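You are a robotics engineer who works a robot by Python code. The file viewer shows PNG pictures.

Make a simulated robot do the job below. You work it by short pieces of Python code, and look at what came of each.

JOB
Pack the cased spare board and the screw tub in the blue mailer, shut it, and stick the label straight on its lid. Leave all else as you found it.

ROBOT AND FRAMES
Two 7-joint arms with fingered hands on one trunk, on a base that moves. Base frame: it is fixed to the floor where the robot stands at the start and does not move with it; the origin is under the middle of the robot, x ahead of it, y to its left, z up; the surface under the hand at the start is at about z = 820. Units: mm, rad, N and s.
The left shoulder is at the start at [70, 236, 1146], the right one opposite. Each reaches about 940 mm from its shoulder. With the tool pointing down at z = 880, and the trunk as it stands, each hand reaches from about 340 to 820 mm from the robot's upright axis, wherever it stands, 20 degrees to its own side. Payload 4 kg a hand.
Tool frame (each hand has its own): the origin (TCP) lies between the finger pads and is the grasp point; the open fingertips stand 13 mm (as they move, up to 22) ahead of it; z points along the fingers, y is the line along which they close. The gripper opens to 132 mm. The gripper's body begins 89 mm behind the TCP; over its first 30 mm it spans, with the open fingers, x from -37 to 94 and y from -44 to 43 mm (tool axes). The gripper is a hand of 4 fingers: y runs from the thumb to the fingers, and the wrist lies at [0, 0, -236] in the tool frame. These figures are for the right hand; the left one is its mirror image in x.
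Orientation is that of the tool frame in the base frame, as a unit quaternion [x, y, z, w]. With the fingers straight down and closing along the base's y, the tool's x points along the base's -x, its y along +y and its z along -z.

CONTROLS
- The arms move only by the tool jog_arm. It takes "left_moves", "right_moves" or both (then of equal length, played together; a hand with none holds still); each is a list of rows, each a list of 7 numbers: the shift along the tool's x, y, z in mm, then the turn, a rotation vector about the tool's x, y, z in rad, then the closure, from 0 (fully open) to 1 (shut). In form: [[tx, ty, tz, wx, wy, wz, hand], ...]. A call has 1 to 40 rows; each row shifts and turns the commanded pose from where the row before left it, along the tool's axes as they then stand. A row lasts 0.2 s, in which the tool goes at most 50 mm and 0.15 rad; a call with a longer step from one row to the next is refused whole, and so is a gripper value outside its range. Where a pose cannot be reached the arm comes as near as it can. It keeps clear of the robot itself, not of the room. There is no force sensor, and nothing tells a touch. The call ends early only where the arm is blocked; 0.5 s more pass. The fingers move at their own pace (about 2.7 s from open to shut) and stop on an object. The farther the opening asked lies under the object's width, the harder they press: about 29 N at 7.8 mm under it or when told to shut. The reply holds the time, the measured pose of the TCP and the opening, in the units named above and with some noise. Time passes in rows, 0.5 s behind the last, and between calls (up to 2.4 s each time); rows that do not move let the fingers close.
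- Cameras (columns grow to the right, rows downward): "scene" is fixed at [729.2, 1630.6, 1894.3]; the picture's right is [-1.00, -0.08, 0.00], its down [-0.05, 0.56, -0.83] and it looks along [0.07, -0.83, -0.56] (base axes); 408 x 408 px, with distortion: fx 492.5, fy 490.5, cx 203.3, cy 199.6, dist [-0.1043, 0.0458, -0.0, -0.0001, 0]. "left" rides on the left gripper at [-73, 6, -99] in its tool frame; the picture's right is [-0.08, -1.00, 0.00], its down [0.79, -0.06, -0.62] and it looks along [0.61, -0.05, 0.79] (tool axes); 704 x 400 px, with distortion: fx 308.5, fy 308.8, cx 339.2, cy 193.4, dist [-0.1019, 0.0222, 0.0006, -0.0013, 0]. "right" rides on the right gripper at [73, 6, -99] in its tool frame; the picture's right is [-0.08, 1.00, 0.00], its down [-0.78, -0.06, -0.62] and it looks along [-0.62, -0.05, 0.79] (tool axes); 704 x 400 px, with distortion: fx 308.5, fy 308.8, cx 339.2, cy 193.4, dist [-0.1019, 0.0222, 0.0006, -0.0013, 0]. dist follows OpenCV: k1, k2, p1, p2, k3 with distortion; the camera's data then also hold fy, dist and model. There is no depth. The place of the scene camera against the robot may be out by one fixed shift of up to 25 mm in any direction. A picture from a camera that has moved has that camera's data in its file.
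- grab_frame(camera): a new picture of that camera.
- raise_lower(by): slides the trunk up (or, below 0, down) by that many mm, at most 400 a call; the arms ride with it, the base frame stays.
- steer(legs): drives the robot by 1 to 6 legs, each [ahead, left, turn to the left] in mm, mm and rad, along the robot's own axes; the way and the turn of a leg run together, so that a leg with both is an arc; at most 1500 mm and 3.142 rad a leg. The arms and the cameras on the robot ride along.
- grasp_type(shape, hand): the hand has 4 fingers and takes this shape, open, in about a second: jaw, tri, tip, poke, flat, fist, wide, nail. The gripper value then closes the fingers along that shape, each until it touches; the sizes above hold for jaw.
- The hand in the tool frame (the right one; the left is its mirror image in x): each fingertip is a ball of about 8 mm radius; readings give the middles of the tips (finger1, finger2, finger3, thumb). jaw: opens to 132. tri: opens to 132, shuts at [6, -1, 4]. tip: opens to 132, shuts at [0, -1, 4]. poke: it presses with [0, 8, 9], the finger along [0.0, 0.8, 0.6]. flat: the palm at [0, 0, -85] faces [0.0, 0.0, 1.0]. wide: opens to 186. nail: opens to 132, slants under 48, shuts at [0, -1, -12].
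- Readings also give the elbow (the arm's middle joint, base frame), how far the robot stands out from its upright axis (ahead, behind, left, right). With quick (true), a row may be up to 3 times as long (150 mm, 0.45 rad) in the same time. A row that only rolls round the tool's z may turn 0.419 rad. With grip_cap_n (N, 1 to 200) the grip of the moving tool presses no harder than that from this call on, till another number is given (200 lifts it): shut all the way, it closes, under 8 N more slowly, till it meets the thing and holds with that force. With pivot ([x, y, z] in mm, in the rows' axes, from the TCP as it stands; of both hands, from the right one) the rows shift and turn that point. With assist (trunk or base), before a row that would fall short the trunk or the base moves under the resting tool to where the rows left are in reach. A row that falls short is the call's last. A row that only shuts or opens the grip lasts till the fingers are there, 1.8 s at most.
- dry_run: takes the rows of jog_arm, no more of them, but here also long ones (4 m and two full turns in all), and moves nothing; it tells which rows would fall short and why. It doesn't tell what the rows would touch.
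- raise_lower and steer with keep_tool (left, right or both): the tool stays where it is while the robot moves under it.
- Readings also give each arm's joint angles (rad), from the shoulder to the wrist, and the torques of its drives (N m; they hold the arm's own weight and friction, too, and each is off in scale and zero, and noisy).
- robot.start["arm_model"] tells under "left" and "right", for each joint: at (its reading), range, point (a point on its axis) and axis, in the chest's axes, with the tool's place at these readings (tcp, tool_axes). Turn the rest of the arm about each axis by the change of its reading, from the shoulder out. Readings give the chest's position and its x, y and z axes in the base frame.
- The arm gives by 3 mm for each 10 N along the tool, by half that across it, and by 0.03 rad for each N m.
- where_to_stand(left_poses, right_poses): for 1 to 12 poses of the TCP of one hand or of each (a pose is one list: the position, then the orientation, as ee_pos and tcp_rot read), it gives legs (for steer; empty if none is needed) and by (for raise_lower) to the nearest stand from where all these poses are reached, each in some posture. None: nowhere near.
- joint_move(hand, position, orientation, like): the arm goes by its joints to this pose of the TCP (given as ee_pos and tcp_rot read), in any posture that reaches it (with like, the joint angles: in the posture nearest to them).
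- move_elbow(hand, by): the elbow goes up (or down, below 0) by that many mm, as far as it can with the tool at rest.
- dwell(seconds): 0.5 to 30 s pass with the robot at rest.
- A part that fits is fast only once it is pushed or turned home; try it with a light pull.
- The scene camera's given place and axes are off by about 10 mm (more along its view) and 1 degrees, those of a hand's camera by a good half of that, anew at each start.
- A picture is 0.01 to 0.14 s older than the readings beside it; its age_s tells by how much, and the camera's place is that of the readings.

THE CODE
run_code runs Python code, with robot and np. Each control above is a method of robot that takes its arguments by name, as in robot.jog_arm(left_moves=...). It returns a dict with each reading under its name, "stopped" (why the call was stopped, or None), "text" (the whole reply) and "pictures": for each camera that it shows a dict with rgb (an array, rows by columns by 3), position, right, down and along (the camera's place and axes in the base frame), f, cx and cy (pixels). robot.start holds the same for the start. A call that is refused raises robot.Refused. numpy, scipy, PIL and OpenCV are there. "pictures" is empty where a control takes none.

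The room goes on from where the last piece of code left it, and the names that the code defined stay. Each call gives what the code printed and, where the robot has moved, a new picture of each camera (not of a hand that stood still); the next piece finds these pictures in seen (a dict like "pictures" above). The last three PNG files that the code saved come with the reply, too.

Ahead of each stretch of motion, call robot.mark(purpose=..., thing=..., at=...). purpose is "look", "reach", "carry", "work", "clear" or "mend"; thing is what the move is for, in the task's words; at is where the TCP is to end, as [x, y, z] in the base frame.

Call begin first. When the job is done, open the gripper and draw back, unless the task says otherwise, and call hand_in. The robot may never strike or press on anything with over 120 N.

Request:
begin()

```text
The code runs in /workdir/runs/start0.
t: 0.0
left_ee_pos: [548.8, 253.3, 1057.9]
left_tcp_rot: [0.0, 1.0, 0.0, -0.001]
left_finger_gap: 131.8
left_shape: jaw
left_fingertips: [[-23.0, 73.8, 5.2], [0.5, 73.8, 5.1], [22.6, 74.7, 4.7], [-0.6, -75.5, 4.0]]
left_joint angles: [2.41, 0.564, -2.199, 1.592, -1.463, 0.677, -2.3]
left_joint torques: [19.66, -2.53, 6.04, -5.62, -0.17, 0.13, -0.17]
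left_elbow: [288.6, 396.7, 1364.1]
right_ee_pos: [591.4, -186.0, 1031.9]
right_tcp_rot: [0.0, 1.0, 0.0, -0.001]
right_finger_gap: 131.9
right_shape: jaw
right_fingertips: [[23.2, 74.3, 4.6], [-0.5, 73.5, 5.0], [-22.9, 74.3, 5.1], [-0.1, -75.6, 3.9]]
right_joint angles: [2.241, 0.386, -2.1, 1.388, -1.461, 0.642, 0.871]
right_joint torques: [16.27, 0.03, 5.89, -2.96, -0.07, 0.01, -0.08]
right_elbow: [339.3, -343.5, 1342.8]
trunk travel left (down, up): [-625.0, 315.0]
robot x, y, heading: [6.2, -1.6, -0.002]
stands out: [649.0, 288.0, 485.0, 425.0]
chest position: [5.2, 0.8, 1145.8]
chest axes: [[1.0, 0.0, -0.0039], [0.0, 1.0, -0.0003], [0.0039, 0.0003, 1.0]]
at 0 s; pictures: scene, right, left
```

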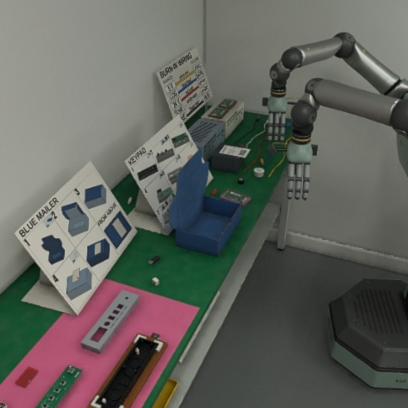

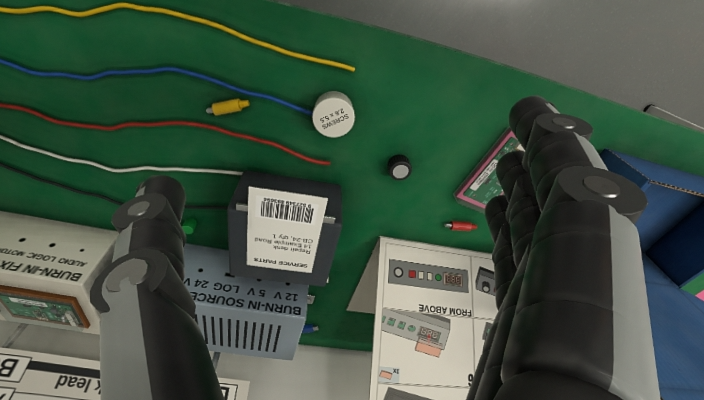

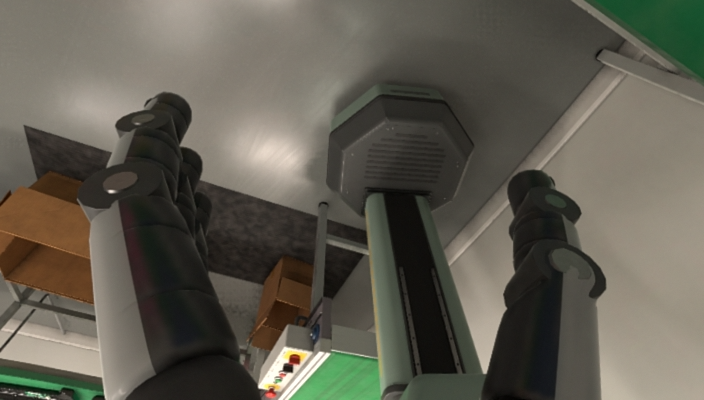

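```python
from PIL import Image
import cv2, json
st=robot.start
print(st.keys())
for k,v in st.items():
    if k not in('pictures','text'): print(k, v)
P=st['pictures']
for c in P:
    print(c,{k:v for k,v in P[c].items() if k!='rgb'})
def up(img,box,s,name):
    x0,y0,x1,y1=box
    a=cv2.resize(img[y0:y1,x0:x1],None,fx=s,fy=s,interpolation=cv2.INTER_CUBIC)
    Image.fromarray(a).save(name)
up(P['scene']['rgb'],(0,0,408,408),3,'a.png')
up(P['scene']['rgb'],(0,150,150,320),7,'b.png')
up(P['scene']['rgb'],(150,110,300,270),7,'c.png')
```

```text
dict_keys(['stopped', 'text', 't', 'left_ee_pos', 'left_tcp_rot', 'left_finger_gap', 'left_shape', 'left_fingertips', 'left_joint angles', 'left_joint torques', 'left_elbow', 'right_ee_pos', 'right_tcp_rot', 'right_finger_gap', 'right_shape', 'right_fingertips', 'right_joint angles', 'right_joint torques', 'right_elbow', 'trunk travel left (down, up)', 'robot x, y, heading', 'stands out', 'chest position', 'chest axes', 'pictures', 'arm_model'])
stopped None
t 0.0
left_ee_pos [548.8, 253.3, 1057.9]
left_tcp_rot [0.0, 1.0, 0.0, -0.001]
left_finger_gap 131.8
left_shape jaw
left_fingertips [[-23.0, 73.8, 5.2], [0.5, 73.8, 5.1], [22.6, 74.7, 4.7], [-0.6, -75.5, 4.0]]
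left_joint angles [2.41, 0.564, -2.199, 1.592, -1.463, 0.677, -2.3]
left_joint torques [19.66, -2.53, 6.04, -5.62, -0.17, 0.13, -0.17]
left_elbow [288.6, 396.7, 1364.1]
right_ee_pos [591.4, -186.0, 1031.9]
right_tcp_rot [0.0, 1.0, 0.0, -0.001]
right_finger_gap 131.9
right_shape jaw
right_fingertips [[23.2, 74.3, 4.6], [-0.5, 73.5, 5.0], [-22.9, 74.3, 5.1], [-0.1, -75.6, 3.9]]
right_joint angles [2.241, 0.386, -2.1, 1.388, -1.461, 0.642, 0.871]
right_joint torques [16.27, 0.03, 5.89, -2.96, -0.07, 0.01, -0.08]
right_elbow [339.3, -343.5, 1342.8]
trunk travel left (down, up) [-625.0, 315.0]
robot x, y, heading [6.2, -1.6, -0.002]
stands out [649.0, 288.0, 485.0, 425.0]
chest position [5.2, 0.8, 1145.8]
chest axes [[1.0, 0.0, -0.0039], [0.0, 1.0, -0.0003], [0.0039, 0.0003, 1.0]]
arm_model {'left': {'at': [2.41082, 0.56392, -2.19877, 1.59157, -1.46171, 0.67649, -2.30122], 'range': [[-1.15192, 2.96706], [-0.40143, 2.56563], [-2.56563, 2.56563], [0.03491, 2.51327], [-1.46608, 1.46608], [-2.00713, 2.00713], [-3.00197, 3.00197]], 'point': [[65.5, 161.9, 0.6], [65.5, 235.1, 0.6], [124.1, 290.8, 66.4], [283.4, 399.3, 217.9], [501.8, 220.9, 215.1], [538.8, 253.8, 154.2], [539.1, 253.8, 99.2]], 'axis': [[0.0, -1.0, -0.0003], [-0.7472, -0.0002, 0.6646], [-0.5617, -0.5343, -0.6317], [0.396, 0.4968, -0.7723], [-0.5766, -0.52, -0.6302], [-0.6673, 0.7448, -0.004], [-0.0066, -0.0006, 1.0]], 'slides': [False, False, False, False, False, False, False], 'tcp': [540.3, 253.9, -82.1], 'tool_axes': [[-1.0, -0.0002, -0.0066], [-0.0002, 1.0, 0.0006], [0.0066, 0.0006, -1.0]]}, 'right': {'at': [2.24118, 0.38572, -2.10015, 1.38823, -1.46102, 0.6428, 0.87162], 'range': [[-1.15192, 2.96706], [-0.40143, 2.56563], [-2.56563, 2.56563], [0.03491, 2.51327], [-1.46608, 1.46608], [-2.00713, 2.00713], [-3.00197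, 3.00197]], 'point': [[65.5, -162.6, 0.5], [65.5, -235.9, 0.5], [141.0, -275.1, 60.7], [334.8, -341.5, 195.3], [547.5, -156.4, 190.9], [583.9, -186.7, 128.3], [584.2, -186.8, 73.3]], 'axis': [[0.0, -1.0, -0.0003], [0.6243, 0.0002, -0.7812], [0.7238, -0.3763, 0.5783], [-0.3904, 0.4677, 0.793], [0.6086, -0.5152, 0.6035], [0.6438, 0.7651, 0.004], [0.0065, -0.0002, -1.0]], 'slides': [False, False, False, False, False, False, False], 'tcp': [585.4, -186.8, -108.0], 'tool_axes': [[-1.0, 0.0004, -0.0065], [0.0004, 1.0, -0.0002], [0.0065, -0.0002, -1.0]]}}
scene {'position': array([ 729.2, 1630.6, 1894.3]), 'right': array([-0.9967, -0.0815,  0.    ]), 'down': array([-0.0457,  0.5588, -0.828 ]), 'along': array([ 0.0675, -0.8253, -0.5607]), 'f': 492.5, 'cx': 203.3, 'cy': 199.6, 'fy': 490.5, 'dist': array([-1.043e-01,  4.580e-02, -0.000e+00, -1.000e-04,  0.000e+00]), 'model': 'radial', 'age_s': 0.036}
right {'position': array([ 519.8, -179.9, 1131.1]), 'right': array([ 7.81e-02,  9.97e-01, -6.00e-04]), 'down': array([ 0.7864, -0.0612,  0.6146]), 'along': array([ 0.6127, -0.0485, -0.7888]), 'f': 308.5, 'cx': 339.2, 'cy': 193.4, 'fy': 308.8, 'dist': array([-0.1019,  0.0222,  0.0006, -0.0013,  0.    ]), 'model': 'radial', 'age_s': 0.047}
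left {'position': array([ 621.6,  260.3, 1158. ]), 'right': array([ 7.910e-02, -9.969e-01, -1.000e-04]), 'down': array([-0.784 , -0.0622,  0.6176]), 'along': array([-0.6158, -0.0487, -0.7865]), 'f': 308.5, 'cx': 339.2, 'cy': 193.4, 'fy': 308.8, 'dist': array([-0.1019,  0.0222,  0.0006, -0.0013,  0.    ]), 'model': 'radial', 'age_s': 0.04}
at 0 s; pictures: a.png, b.png, c.png
```

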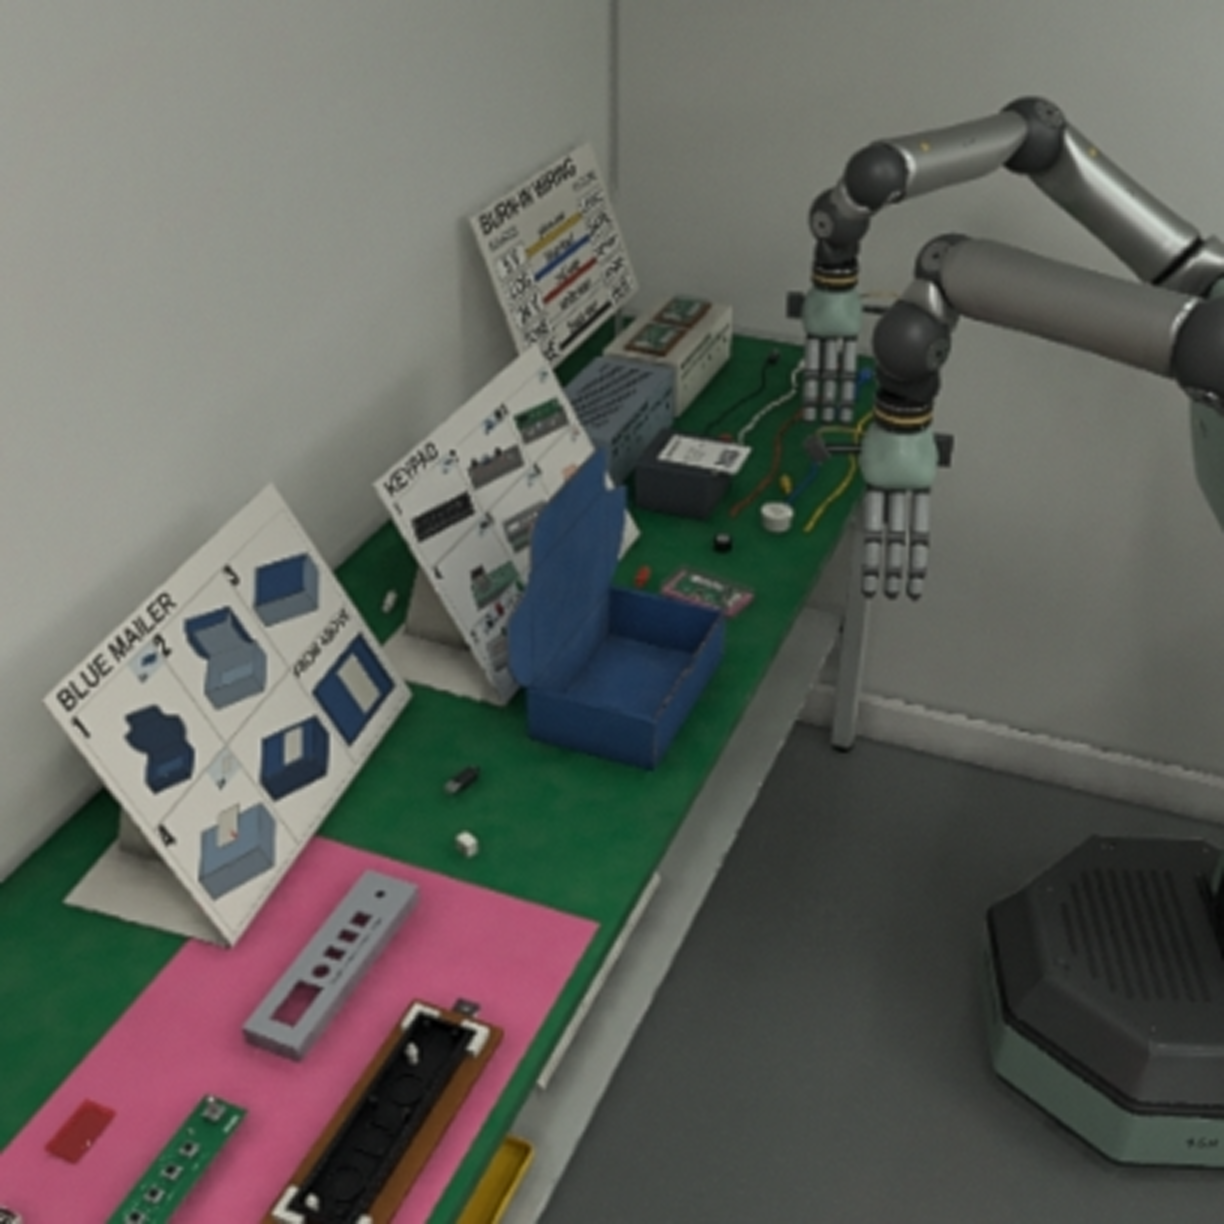

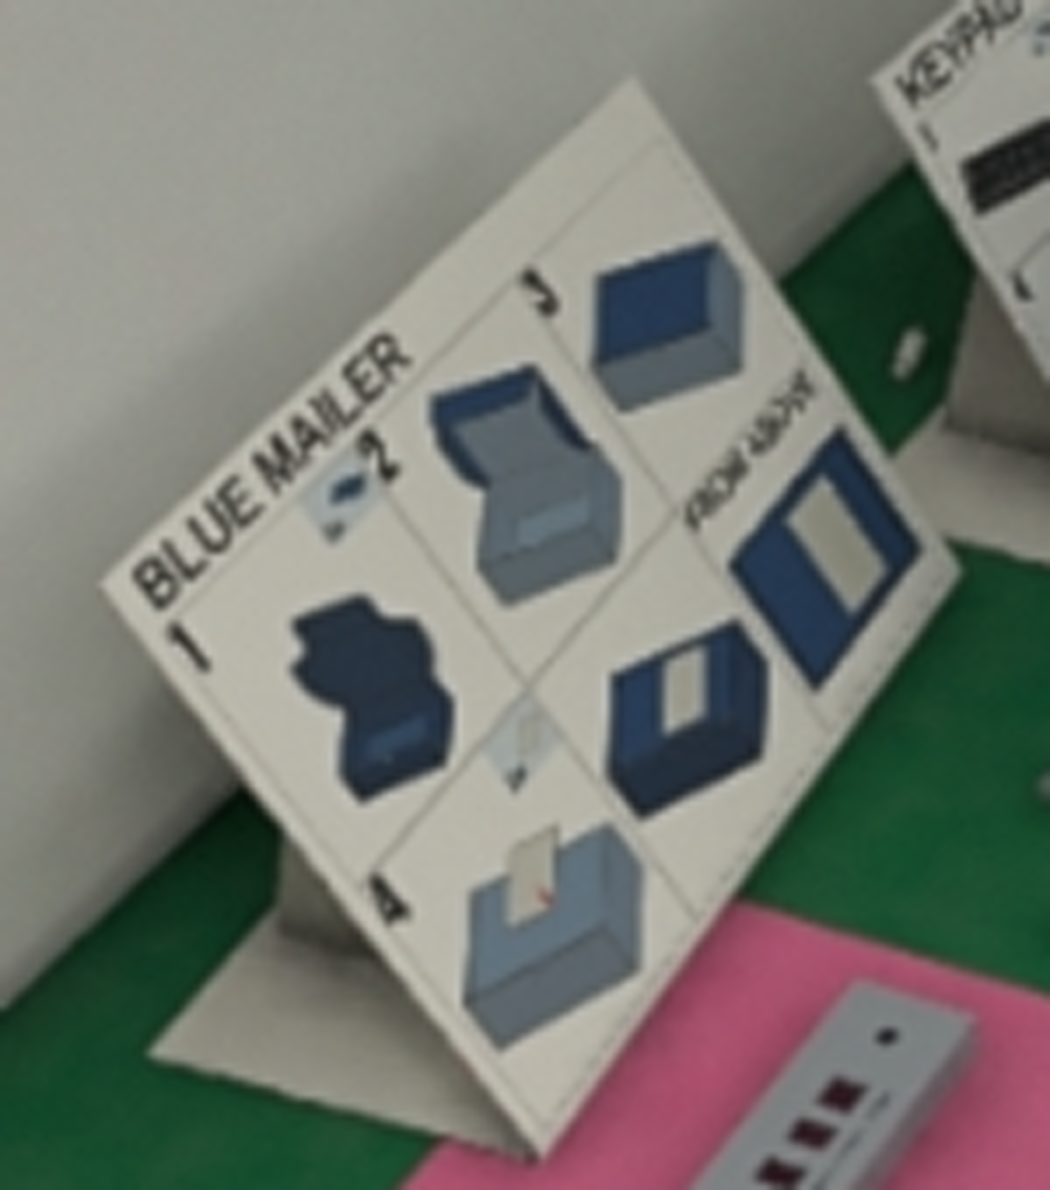

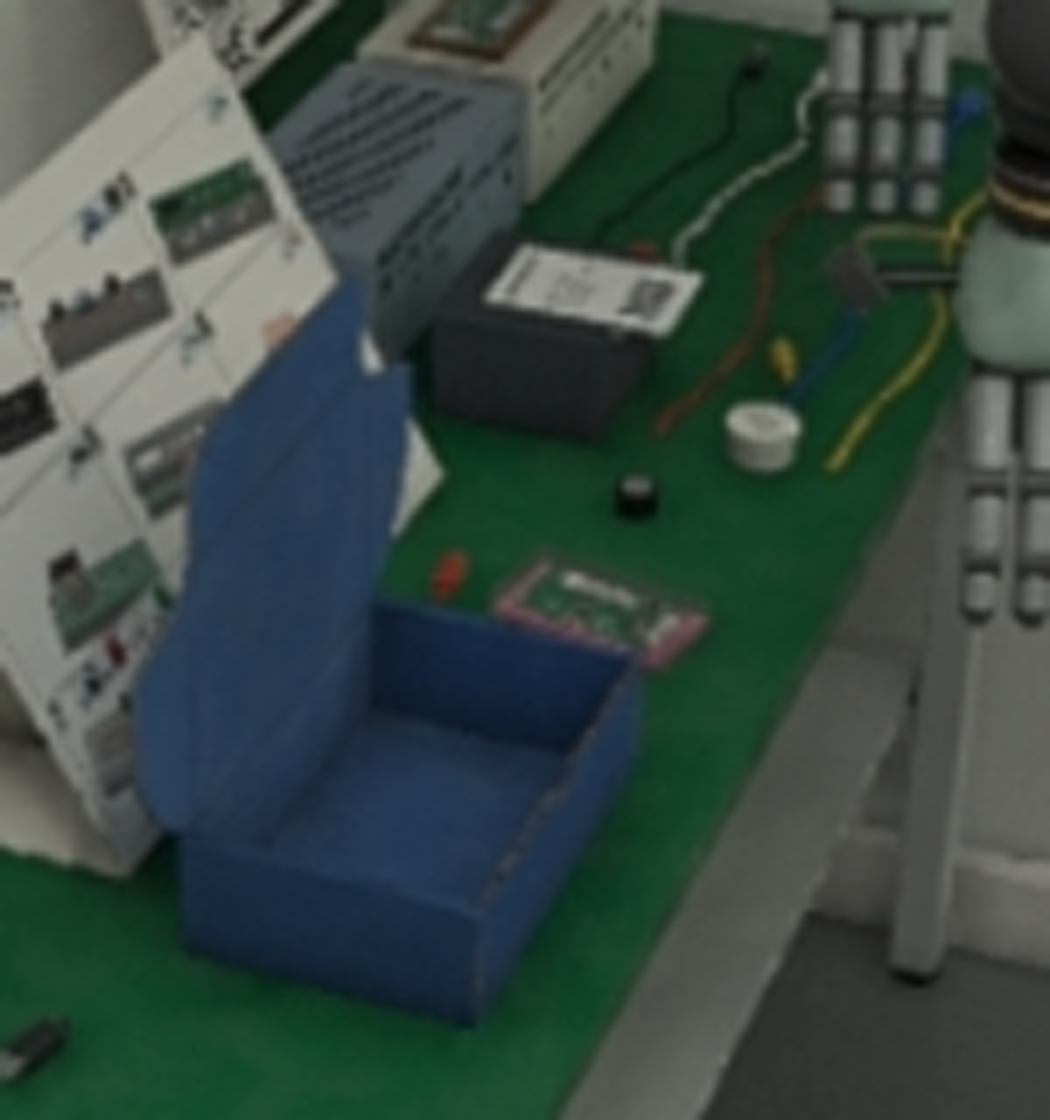

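```python
from scipy.spatial.transform import Rotation as Rot
def grab(cam,n=1):
    ims=[]
    for i in range(n):
        r=robot.grab_frame(camera=cam)
        p=r['pictures'][cam]; ims.append(p['rgb'].astype(np.float32))
    p=dict(p); p['rgb']=np.clip(np.mean(ims,0),0,255).astype(np.uint8); p['rgbf']=np.mean(ims,0)
    return p
def Kd(p):
    return np.array([[p['f'],0,p['cx']],[0,p['fy'],p['cy']],[0,0,1.]]),np.array(p['dist'],float)
def Rc(p):
    M=np.array([p['right'],p['down'],p['along']],float)
    u,s,vt=np.linalg.svd(M); return u@vt
def ray(p,u,v):
    K,d=Kd(p)
    x=cv2.undistortPointsIter(np.array([[[u,v]]],float),K,d,None,None,(cv2.TERM_CRITERIA_COUNT|cv2.TERM_CRITERIA_EPS,50,1e-9))[0,0]
    r=Rc(p).T@np.array([x[0],x[1],1.]); return np.array(p['position'],float),r/np.linalg.norm(r)
def onz(p,u,v,z):
    o,r=ray(p,u,v); return o+r*(z-o[2])/r[2]
def proj(p,X):
    K,d=Kd(p); X=np.atleast_2d(np.array(X,float))
    Y=(X-p['position'])@Rc(p).T
    return cv2.projectPoints(Y,np.zeros(3),np.zeros(3),K,d)[0][:,0]
def tri(obs):
    A=np.zeros((3,3));b=np.zeros(3);rs=[]
    for p,u,v in obs:
        o,r=ray(p,u,v);M=np.eye(3)-np.outer(r,r);A+=M;b+=M@o;rs.append((o,M))
    X=np.linalg.solve(A,b); return X,[round(float(np.linalg.norm(M@(X-o))),1) for o,M in rs]
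def zoom(p,box,s,name,gain=1.0,gamma=1.0,grid=10,pts=None,lines=None):
    img=p['rgb'] if isinstance(p,dict) else p
    x0,y0,x1,y1=box
    a=img[y0:y1,x0:x1].astype(np.float32)
    a=np.clip(255*(a*gain/255)**gamma,0,255).astype(np.uint8)
    a=np.ascontiguousarray(cv2.resize(a,None,fx=s,fy=s,interpolation=cv2.INTER_CUBIC))
    T=lambda u,v:(int(round((u-x0+.5)*s-.5)),int(round((v-y0+.5)*s-.5)))
    if grid:
        for x in range((x0//grid+1)*grid,x1,grid):
            X=T(x,0)[0]; cv2.line(a,(X,0),(X,8),(255,255,0),1); cv2.putText(a,str(x),(X-12,20),0,0.38,(255,255,0),1)
        for y in range((y0//grid+1)*grid,y1,grid):
            Y=T(0,y)[1]; cv2.line(a,(0,Y),(8,Y),(255,255,0),1); cv2.putText(a,str(y),(10,Y+4),0,0.38,(255,255,0),1)
    if pts is not None:
        for u,v in pts: cv2.circle(a,T(u,v),3,(255,0,0),1)
    if lines is not None:
        for L in lines:
            for i in range(len(L)-1): cv2.line(a,T(*L[i]),T(*L[i+1]),(255,60,0),1,cv2.LINE_AA)
    Image.fromarray(a).save(name)
np.set_printoptions(precision=1,suppress=True)
S0=grab('scene',12); R0=grab('right',6); L0=grab('left',2)
zoom(S0,(160,135,260,265),9,'a.png',gain=1.5,gamma=0.8)
zoom(R0,(420,80,704,330),4,'b.png',gain=1.3,gamma=0.8,grid=20)
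zoom(R0,(190,70,430,310),5,'c.png',gain=1.1,gamma=0.8,grid=20)
```

```text
at 0 s; pictures: a.png, b.png, c.png
```

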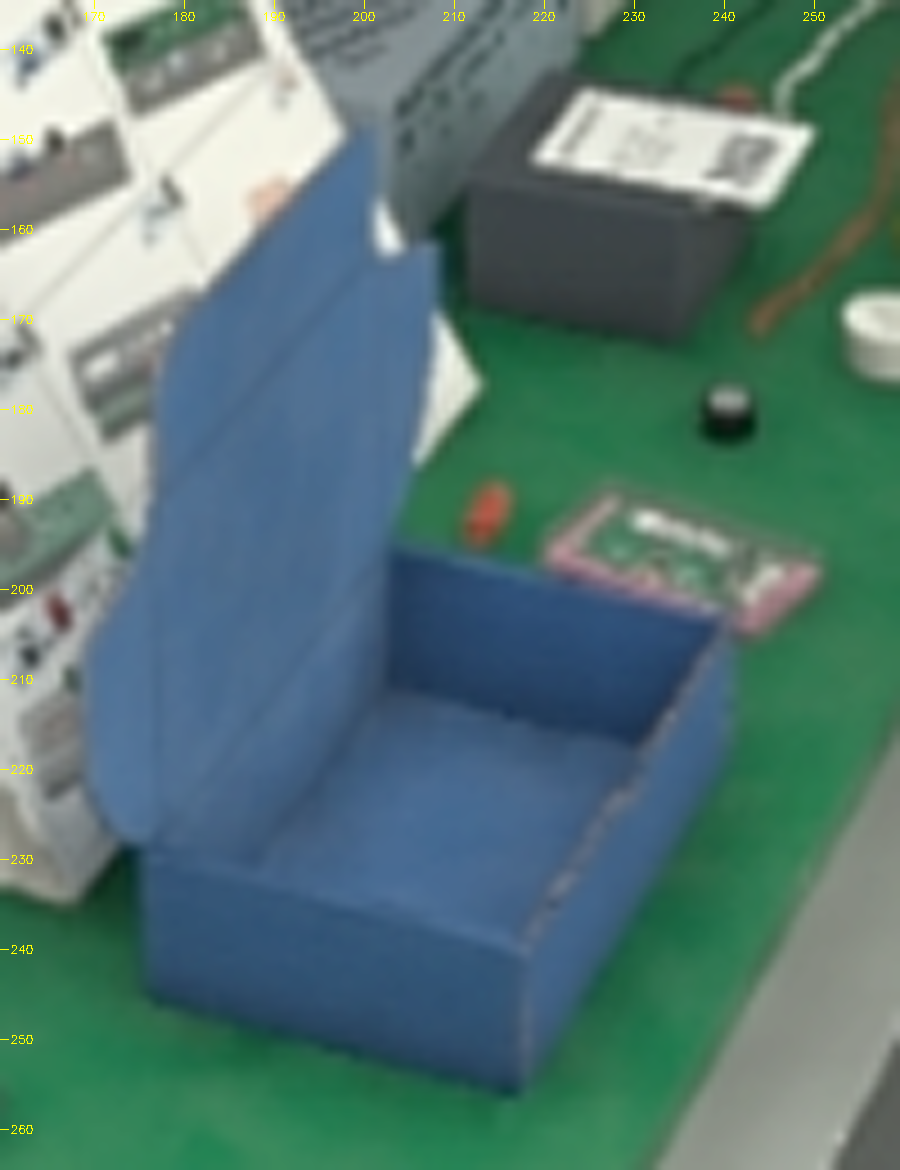

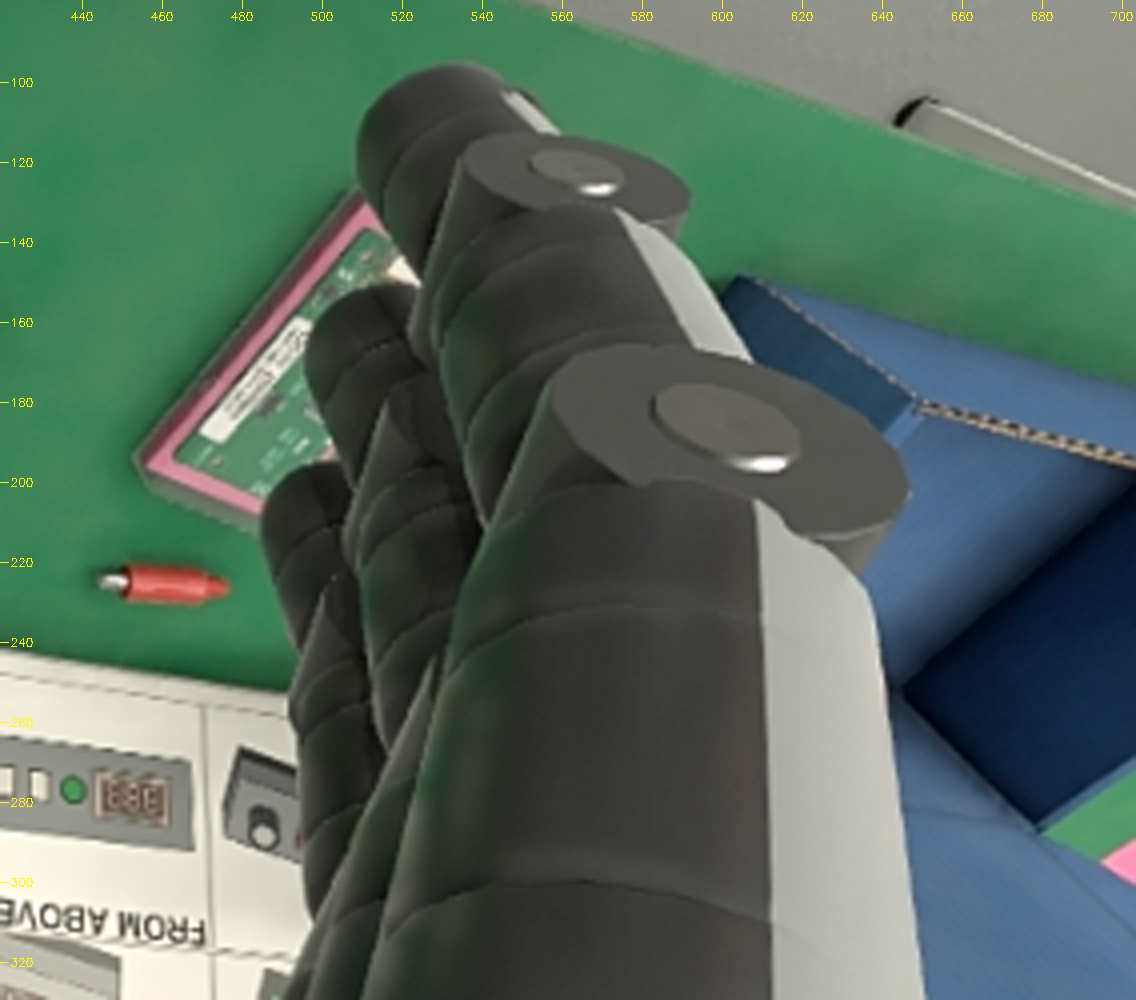

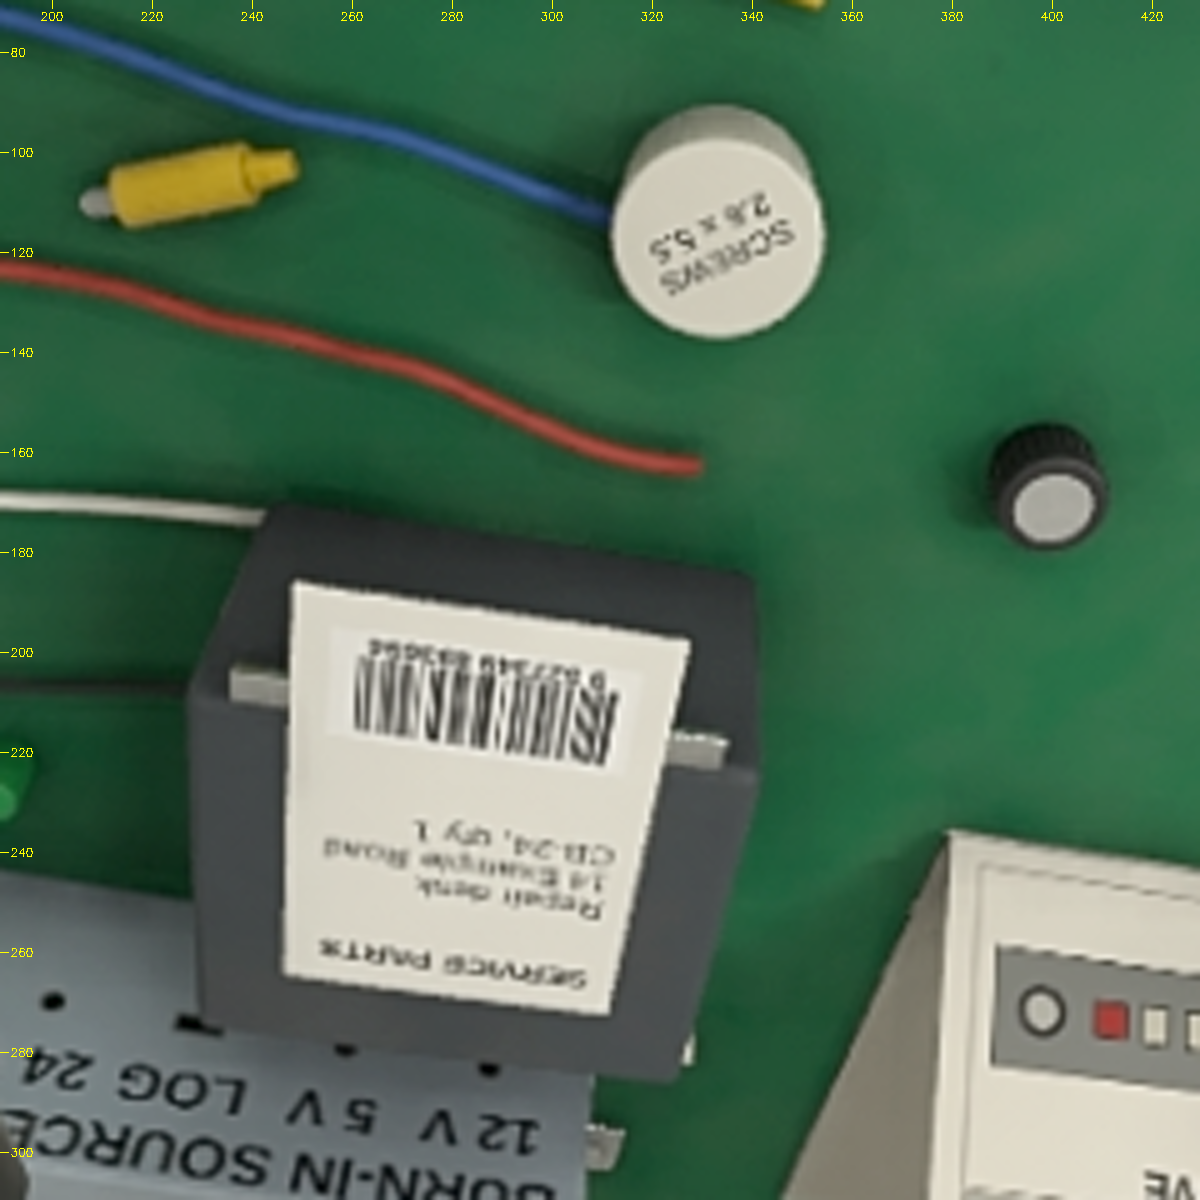

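```python
print('tub top',tri([(S0,258.8,169.7),(R0,333.3,117.3)]))
print('knob top',tri([(S0,240.6,179),(R0,400.2,171)]))
print('label FL',tri([(S0,244.8,157.8),(R0,327.5,197.5)]))
print('label FR',tri([(S0,250.3,148.7),(R0,248.3,185.7)]))
print('label BL',tri([(S0,218.6,152.3),(R0,311.3,272.3)]))
print('label BR',tri([(S0,224.3,144.3),(R0,246.2,264.2)]))
print('box front right bottom',tri([(S0,241,214.5),(R0,605,148.5)]))
print('box front right top',tri([(S0,240.8,203),(R0,650,180.5)]))
print('box back left top',tri([(S0,176,228.5),(R0,679,287)]))
print('box back left bot',tri([(S0,176,245),(R0,645,253)]))
print('red plug',tri([(S0,213.7,191.7),(R0,463,225.5)]))
for n,(u,v,z) in dict(FLb=(217.5,256,820),BLb=(176,245,820),FRb=(241,214.5,820),BRb=(202.5,211,822)).items(): print(n,onz(S0,u,v,z))
for n,(u,v,z) in dict(FRb=(605,148.5,820),BLb=(645,253,822),tub=(333.5,109,820),case1=(453,194,832),case2=(509,126,832)).items(): print(n,onz(R0,u,v,z))
for u,v in [(290,0),(400,37),(560,85),(704,133)]: print('edge',onz(R0,u,v,820))
for u,v in [(232,263),(260,212)]: print('edge S',onz(S0,u,v,820))
```

```text
tub top (array([ 646.9, -194.7,  826.4]), [7.2, 7.2])
knob top (array([ 722.8, -121.1,  822. ]), [7.5, 7.5])
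label FL (array([ 709.1, -204.3,  879.5]), [8.9, 8.9])
label FR (array([ 685.5, -280.1,  883.7]), [8.4, 8.4])
label BL (array([ 820.3, -234.9,  886. ]), [9.0, 9.0])
label BR (array([ 799. , -311.1,  886.4]), [9.3, 9.3])
box front right bottom (array([713.5, 133.6, 819.3]), [3.4, 3.4])
box front right top (array([717.5, 145.7, 880.5]), [4.5, 4.5])
box back left top (array([932. , 317.8, 881.9]), [4.0, 4.0])
box back left bot (array([934.3, 319.7, 810.9]), [4.1, 4.1])
red plug (array([827.7, -25.7, 815.5]), [7.0, 7.0])
FLb [784.  380.7 820. ]
BLb [929.  334.6 820. ]
FRb [710.4 137.  820. ]
BRb [855.  128.9 822. ]
FRb [716.8 133.2 820. ]
BLb [925.8 304.5 822. ]
tub [ 647.9 -196.2  820. ]
case1 [764.1 -56.6 832. ]
case2 [674.1  -7.3 832. ]
edge [ 542.1 -225.3  820. ]
edge [ 580.7 -127.6  820. ]
edge [634.7  45.3 820. ]
edge [701.9 257.2 820. ]
edge S [734.6 412.  820. ]
edge S [639.5 115.1 820. ]
at 0 s; pictures: none, as the robot has not moved
```

```python
S0b=grab('scene',30)
src=np.float32([[14.0,232.8],[90.2,160.3],[137,231],[76.8,315.5]])
W,H=1200,850
M=cv2.getPerspectiveTransform(src,np.float32([[0,0],[W,0],[W,H],[0,H]]))
im=S0b['rgbf']; bl=cv2.GaussianBlur(im,(0,0),0.9); sh=np.clip(im+1.3*(im-bl),0,255)
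w=cv2.warpPerspective(sh,M,(W,H),flags=cv2.INTER_LANCZOS4)
Image.fromarray(np.clip(w*1.35,0,255).astype(np.uint8)).save('a.png')
zoom(np.clip(sh,0,255).astype(np.uint8),(160,135,260,265),9,'b.png',gain=2.0,gamma=1.0)
zoom(np.clip(sh,0,255).astype(np.uint8),(250,20,340,210),6,'c.png',gain=1.4,gamma=1.0)
```

```text
at 0 s; pictures: a.png, b.png, c.png
```

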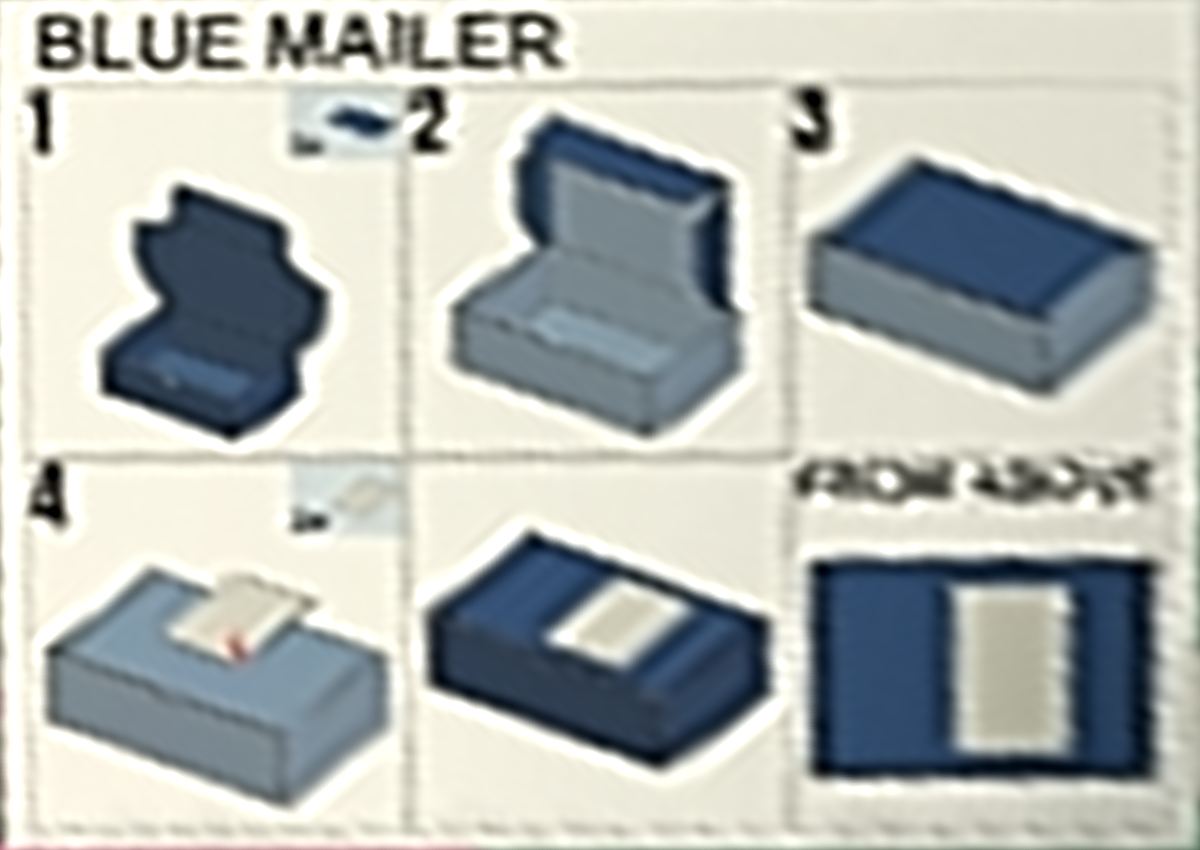

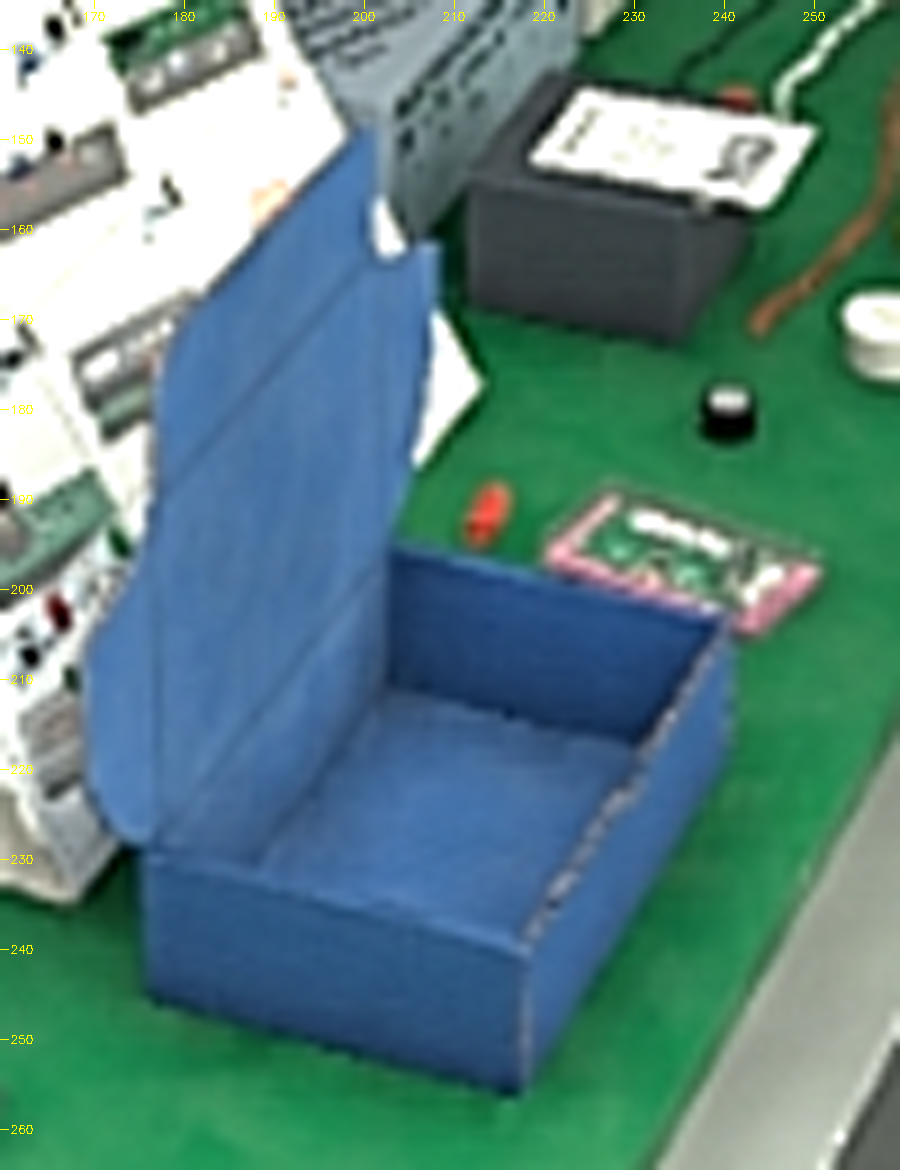

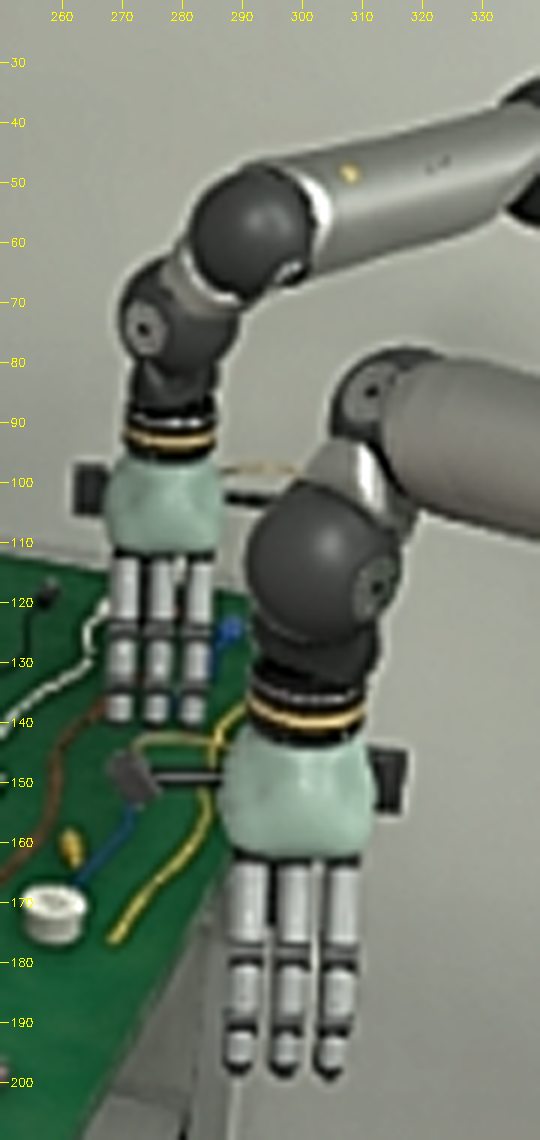

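```python
from scipy.optimize import least_squares
AM=robot.start['arm_model']
def fk(hand,q,full=False):
    m=AM[hand]; R=np.eye(3); t=np.zeros(3); pts=[]
    for i in range(7):
        a=np.array(m['axis'][i]);a=a/np.linalg.norm(a);p=np.array(m['point'][i])
        pts.append(R@p+t)
        Ri=Rot.from_rotvec(a*(q[i]-m['at'][i])).as_matrix()
        t=R@(p-Ri@p)+t; R=R@Ri
    T=np.array(m['tool_axes']).T
    if full: return R@np.array(m['tcp'])+t,R@T,np.array(pts)
    return R@np.array(m['tcp'])+t,R@T
def ik(hand,p,Rm,q0,w=0.5):
    rg=np.array(AM[hand]['range']); q0=np.clip(q0,rg[:,0]+.021,rg[:,1]-.021)
    def f(q):
        a,b=fk(hand,q)
        return np.r_[a-p,200*Rot.from_matrix(b@Rm.T).as_rotvec(),w*(q-q0)]
    s=least_squares(f,q0,bounds=(rg[:,0]+.02,rg[:,1]-.02),max_nfev=60)
    return s.x,np.linalg.norm(s.fun[:6])
th=np.radians(-18.3)
ED=np.array([np.cos(th),np.sin(th),0]);EL=np.array([-np.sin(th),np.cos(th),0]);EZ=np.array([0,0,1.])
BM=np.array([ED,EL,EZ]).T
def B(d,l,z): return BM@np.array([d,l,z],float)
def toB(X): return np.array(X)@BM
for n,(u,v) in dict(card=(379,236),card2=(490,252)).items(): print(n,toB(onz(R0,u,v,820)))
for n,(u,v) in dict(keyL=(167.5,235),keyR=(213,177),mailR=(137,231),mailL=(77,315),usb=(154,260),cube=(155,282)).items(): print(n,toB(onz(S0,u,v,820)))
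for h in('left','right'):
    print(fk(h,np.zeros(7),True))
print(robot.dry_run.__doc__, robot.mark.__doc__)
```

```text
card [847.1 124.3 820. ]
card2 [841.1 305.  820. ]
keyL [828.5 571.  820. ]
keyR [828.3 145.  820. ]
mailR [938.8 593.  820. ]
mailL [ 903.4 1014.4  820. ]
usb [810.1 708.4 820. ]
cube [758.5 800.2 820. ]
(array([  68.9,  235.3, -941.8]), array([[-0.,  1.,  0.],
       [ 1.,  0.,  0.],
       [ 0.,  0., -1.]]), array([[  65.5,  161.9,    0.6],
       [  65.5,  235.1,    0.6],
       [  65.8,  235.1, -103.6],
       [  98. ,  235.2, -346.6],
       [  67.7,  235.3, -627. ],
       [  67.9,  235.2, -705.5],
       [  68.2,  235.2, -760.5]]))
(array([  69. , -235.5, -941.9]), array([[ 0.,  1.,  0.],
       [ 1., -0.,  0.],
       [ 0.,  0., -1.]]), array([[  65.5, -162.6,    0.5],
       [  65.5, -235.9,    0.5],
       [  65.8, -235.8, -103.8],
       [  98.1, -235.8, -346.7],
       [  67.8, -235.7, -627.1],
       [  68.1, -235.7, -705.6],
       [  68.3, -235.5, -760.6]]))
None None
at 0 s; pictures: none, as the robot has not moved
```

```python
def frame(z,y):
    z=np.array(z,float);z/=np.linalg.norm(z);y=np.array(y,float);y-=z*(y@z);y/=np.linalg.norm(y)
    return np.array([np.cross(y,z),y,z]).T
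rng=np.random.default_rng(0)
def best(hand,p,Rm,n=8):
    rg=np.array(AM[hand]['range']);out=[]
    for k in range(n):
        q0=np.array(AM[hand]['at']) if k==0 else rng.uniform(rg[:,0],rg[:,1])*0.7
        q,e=ik(hand,p,Rm,q0,w=0.05)
        if e<2: out.append((np.min(np.minimum(q-rg[:,0],rg[:,1]-q)),q))
    if not out: return None
    return max(out,key=lambda t:t[0])
keys={'board':('right',(698,231,830),frame([0,0,-1],[0,1,0])),
'place':('right',(710,500,835),frame([0,0,-1],[0,1,0])),
'tub':('right',(675,18,835),frame([0,0,-1],[0,1,0])),
'flapR':('right',(780,340,980),frame([1,0.4,-0.6],[0,1,0])),
'flapL':('left',(780,600,980),frame([1,-0.4,-0.6],[0,-1,0])),
'topL':('left',(790,470,1080),frame([1,0,-1],[0,-1,0])),
'label':('right',(745,-11,885),frame([1,0,-.2],[0,0,1])),
'labelb':('right',(745,-11,885),frame([1,0,-.2],[0,0,-1])),
'labelP':('right',(660,450,905),frame([1,0,-.35],[0,0,1])),
'pressL':('left',(750,450,890),frame([0.3,-0.3,-1],[0,-1,0]))}
for dr,lr,zc in [(110,400,1146),(110,400,1250),(160,400,1250),(110,470,1200)]:
    print(dr,lr,zc)
    for k,(h,p,Rm) in keys.items():
        b=best(h,np.array(p)-[dr,lr,zc],Rm,5)
        print('  ',k,None if b is None else (round(b[0],2),np.round(b[1],1),fk(h,b[1],True)[2][3].round()))
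```

```text
110 400 1146
   board (np.float64(0.3), array([ 1.9,  0.4, -2.1,  1.5, -1.2,  0.3,  1.1]), array([ 383., -350.,   89.]))
   place (np.float64(0.04), array([ 1.7, -0.4, -2.1,  0.7, -1.3,  0.5,  1.1]), array([379., -88.,  37.]))
   tub (np.float64(0.24), array([ 2. ,  0.8, -2.2,  1.5, -1.2,  0.3,  0.6]), array([ 306., -475.,   83.]))
   flapR (np.float64(0.51), array([ 1.9,  0.7, -1.9,  2. , -0.6, -0.7,  0.9]), array([ 342., -436.,   72.]))
   flapL (np.float64(0.49), array([ 0.9,  1. , -0.8,  2. , -0.8, -0.6,  0.3]), array([ 244.,  515., -107.]))
   topL (np.float64(0.08), array([ 0.9, -0.1, -0.3,  1.8, -0.2, -1.9, -1.1]), array([ 351.,  192., -195.]))
   label (np.float64(0.54), array([ 1.3,  1.4, -2. ,  2. ,  0.6, -0.5,  1.3]), array([ 149., -572.,  -37.]))
   labelb (np.float64(0.52), array([-0.2,  0.9, -0.1,  2. ,  0.1, -0.4, -2.2]), array([  59., -515., -208.]))
   labelP (np.float64(0.22), array([ 1.2,  0.3, -1.6,  2. , -0.4, -1.8,  2. ]), array([ 380., -300., -136.]))
   pressL (np.float64(0.31), array([ 1.7,  0.5, -1.7,  1.5, -1.2, -0. ,  1. ]), array([387., 365.,  37.]))
110 400 1250
   board (np.float64(0.38), array([ 1.7,  0.4, -2.2,  1.4, -1. ,  0.2,  1. ]), array([ 398., -337.,   26.]))
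   place (np.float64(0.02), array([ 1. , -0.4, -0.2,  0.5, -1.2, -1.6,  0. ]), array([ 351., -100., -146.]))
   tub (np.float64(0.37), array([ 1.7,  0.8, -2.2,  1.4, -1.1,  0.2,  0.6]), array([ 324., -469.,   22.]))
   flapR (np.float64(0.59), array([ 0.9,  0.7, -1.2,  1.9, -0.4, -0.9,  0.1]), array([ 299., -443., -156.]))
   flapL (np.float64(0.55), array([ 1. ,  1.1, -1.3,  2. , -0.3, -0.5,  0.1]), array([233., 528., -89.]))
   topL (np.float64(0.25), array([ 0.7, -0.1, -0.3,  1.8, -0.6, -1.8, -0.7]), array([ 304.,  199., -251.]))
   label (np.float64(0.71), array([-0.1,  0.3,  0.3,  1.8, -0.3, -0.2,  0.4]), array([  51., -350., -329.]))
   labelb (np.float64(0.76), array([-0.1,  1. , -0.5,  1.8,  0.4, -0.3, -2.2]), array([  80., -514., -209.]))
   labelP (np.float64(0.31), array([ 1.2,  0.2, -2. ,  1.9, -0.4, -1.7,  2.4]), array([ 391., -267., -121.]))
   pressL (np.float64(0.45), array([ 1.5,  0.5, -1.7,  1.5, -1. , -0.1,  0.9]), array([390., 361., -25.]))
160 400 1250
   board (np.float64(0.35), array([ 1.7,  0.5, -2.1,  1.6, -1.1,  0.1,  1.1]), array([ 385., -374.,   16.]))
   place (np.float64(0.14), array([ 1.6, -0.3, -2.1,  1. , -1.1,  0.3,  1.3]), array([ 395., -121.,   -2.]))
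   tub (np.float64(0.34), array([ 1.8,  0.9, -2.2,  1.6, -1.1,  0.1,  0.7]), array([ 292., -500.,   28.]))
   flapR (np.float64(0.43), array([ 0.4,  0.4, -0.5,  2.1, -0.5, -1. , -0.5]), array([ 202., -372., -290.]))
   flapL (np.float64(0.42), array([ 0.2,  0.5, -0. ,  2.1, -0.9, -0.8, -0.4]), array([ 151.,  398., -296.]))
   topL (np.float64(0.17), array([ 0.7,  0.1, -0.6,  2. ,  0.2, -1.8, -1.1]), array([ 301.,  269., -254.]))
   label (np.float64(0.66), array([ 0.3,  1.3, -1.2,  1.9,  0.8, -0.3,  1.1]), array([ 114., -558., -123.]))
   labelb (np.float64(0.66), array([ 0.4,  1.3, -1.3,  1.9,  0.8, -0.4, -2. ]), array([ 120., -559., -118.]))
   labelP (np.float64(0.27), array([-0.1, -0.1, -1. ,  1.9,  1.1, -0.4, -0.4]), array([  45., -162., -340.]))
   pressL (np.float64(0.42), array([ 1.5,  0.5, -1.7,  1.7, -1. , -0.2,  1. ]), array([379., 386., -28.]))
110 470 1200
   board (np.float64(0.25), array([ 1.7,  0.6, -2. ,  1.4, -1.2,  0.2,  0.9]), array([ 371., -400.,   35.]))
   place (np.float64(0.28), array([ 1.7, -0.1, -2.1,  1. , -1.2,  0.4,  1.2]), array([ 406., -168.,   34.]))
   tub (np.float64(0.27), array([ 1.9,  0.9, -2.3,  1.4, -1.1,  0.3,  0.5]), array([ 300., -489.,   52.]))
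   flapR (np.float64(0.53), array([ 0.5,  0.5, -0.3,  2. , -0.9, -0.9, -0.2]), array([ 244., -390., -257.]))
   flapL (np.float64(0.52), array([ 0.7,  0.8, -0.7,  2. , -0.8, -0.8,  0.1]), array([ 259.,  458., -185.]))
   topL (np.float64(0.17), array([ 0.9,  0. , -0.8,  1.7,  0.5, -1.8, -1.3]), array([ 361.,  219., -184.]))
   label (np.float64(0.78), array([ 0.9,  1.4, -1.7,  1.7,  0.6, -0.3,  1.4]), array([ 137., -571.,  -62.]))
   labelb (np.float64(0.77), array([ 0.3,  1.4, -1. ,  1.7,  0.5, -0.3, -1.8]), array([ 114., -570.,  -89.]))
   labelP (np.float64(0.35), array([-0. , -0.1, -0.9,  2.1,  1.1, -0.6, -0.5]), array([  83., -193., -345.]))
   pressL (np.float64(0.55), array([ 1.8,  0.2, -2. ,  1.5, -0.8,  0.1,  1.2]), array([403., 291.,  67.]))
at 0 s; pictures: none, as the robot has not moved
```

```python
def onplane(p,u,v,P0,n):
    o,r=ray(p,u,v); return o+r*((np.array(P0)-o)@n)/(r@n)
print('lid top-left',toB(onplane(S0,177,189,B(0,590,0),EL)),'lid top-right',toB(onplane(S0,201.5,163,B(0,365,0),EL)),'tuck',toB(onplane(S0,200,148,B(0,365,0),EL)))
last=robot.start
def show(r,hands=('left','right')):
    global last
    last=r
    print('t',r['t'],'stopped',r['stopped'])
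    for h in hands:
        Rm=BM.T@Rot.from_quat(r[h+'_tcp_rot']).as_matrix()
        print(h,'B',toB(r[h+'_ee_pos']),'gap',r[h+'_finger_gap'],r[h+'_shape'],'z',[round(x,3) for x in Rm[:,2].tolist()],'y',[round(x,3) for x in Rm[:,1].tolist()])
        print('   q',r[h+'_joint angles'],'elbowB',toB(r[h+'_elbow']),'tq',r[h+'_joint torques'])
    return r
tgt=B(130,465,0)[:2]-np.array([6.2,-1.6]); a=th+0.002
c,s=np.cos(-a/2+0.002),np.sin(-a/2+0.002)
v=np.array([[c,-s],[s,c]])@tgt/np.sinc(a/2/np.pi)
print(v,a)
robot.mark(purpose='reach',thing='cased spare board',at=B(715,279,1112).tolist())
r=robot.raise_lower(by=80)
r=show(robot.steer(legs=[[float(v[0]),float(v[1]),float(a)]]))
print(r['robot x, y, heading'],toB(r['chest position']),r['chest axes'])
```

```text
lid top-left [ 775.1  590.  1038.2] lid top-right [ 786.   365.  1013.2] tuck [ 791.6  365.  1073. ]
[196.3 441. ] -0.3173952531149623
t 4.2 stopped None
left B [ 685.3  707.1 1137.8] gap 131.8 jaw z [-0.004, -0.003, -1.0] y [0.016, 1.0, -0.003]
   q [2.41, 0.565, -2.194, 1.595, -1.466, 0.675, -2.299] elbowB [ 428.3  853.8 1444.2] tq [19.78, -2.61, 5.29, -5.53, -0.24, 0.19, -0.11]
right B [ 724.4  265.6 1113. ] gap 131.9 jaw z [-0.003, -0.005, -1.0] y [0.014, 1.0, -0.005]
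   q [2.243, 0.389, -2.101, 1.391, -1.461, 0.644, 0.871] elbowB [ 468.   109.5 1420.7] tq [15.82, -0.38, 5.67, -2.22, -0.12, -0.05, -0.02]
[270.1, 392.6, -0.336] [ 139.5  461.7 1225. ] [[0.9444, -0.3287, -0.0052], [0.3287, 0.9444, -0.0026], [0.0058, 0.0008, 1.0]]
at 4 s; pictures: scene, right, left
```

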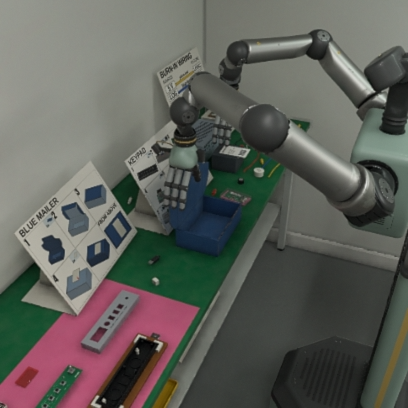

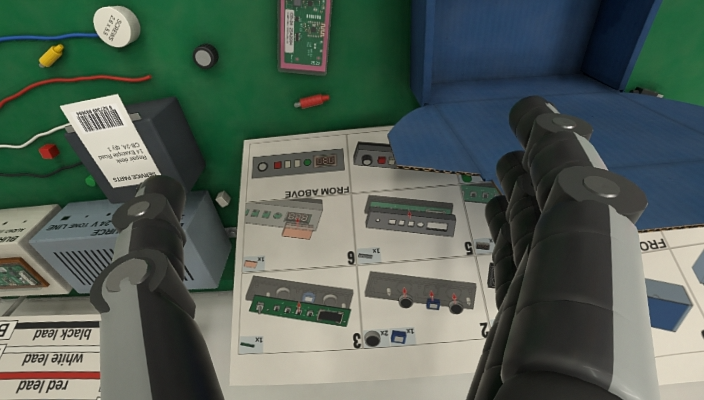

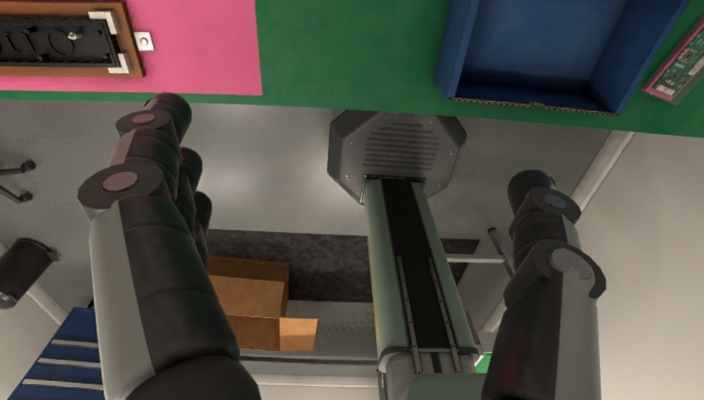

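```python
R1=grab('right',6); L1=grab('left',6)
zoom(R1,(380,0,704,240),4,'a.png',gain=1.5,gamma=0.8,grid=20)
zoom(L1,(420,0,704,150),4,'b.png',gain=1.6,gamma=0.7,grid=20)
zoom(R1,(40,0,350,210),4,'c.png',gain=1.1,gamma=0.8,grid=20)
```

```text
at 4 s; pictures: a.png, b.png, c.png
```

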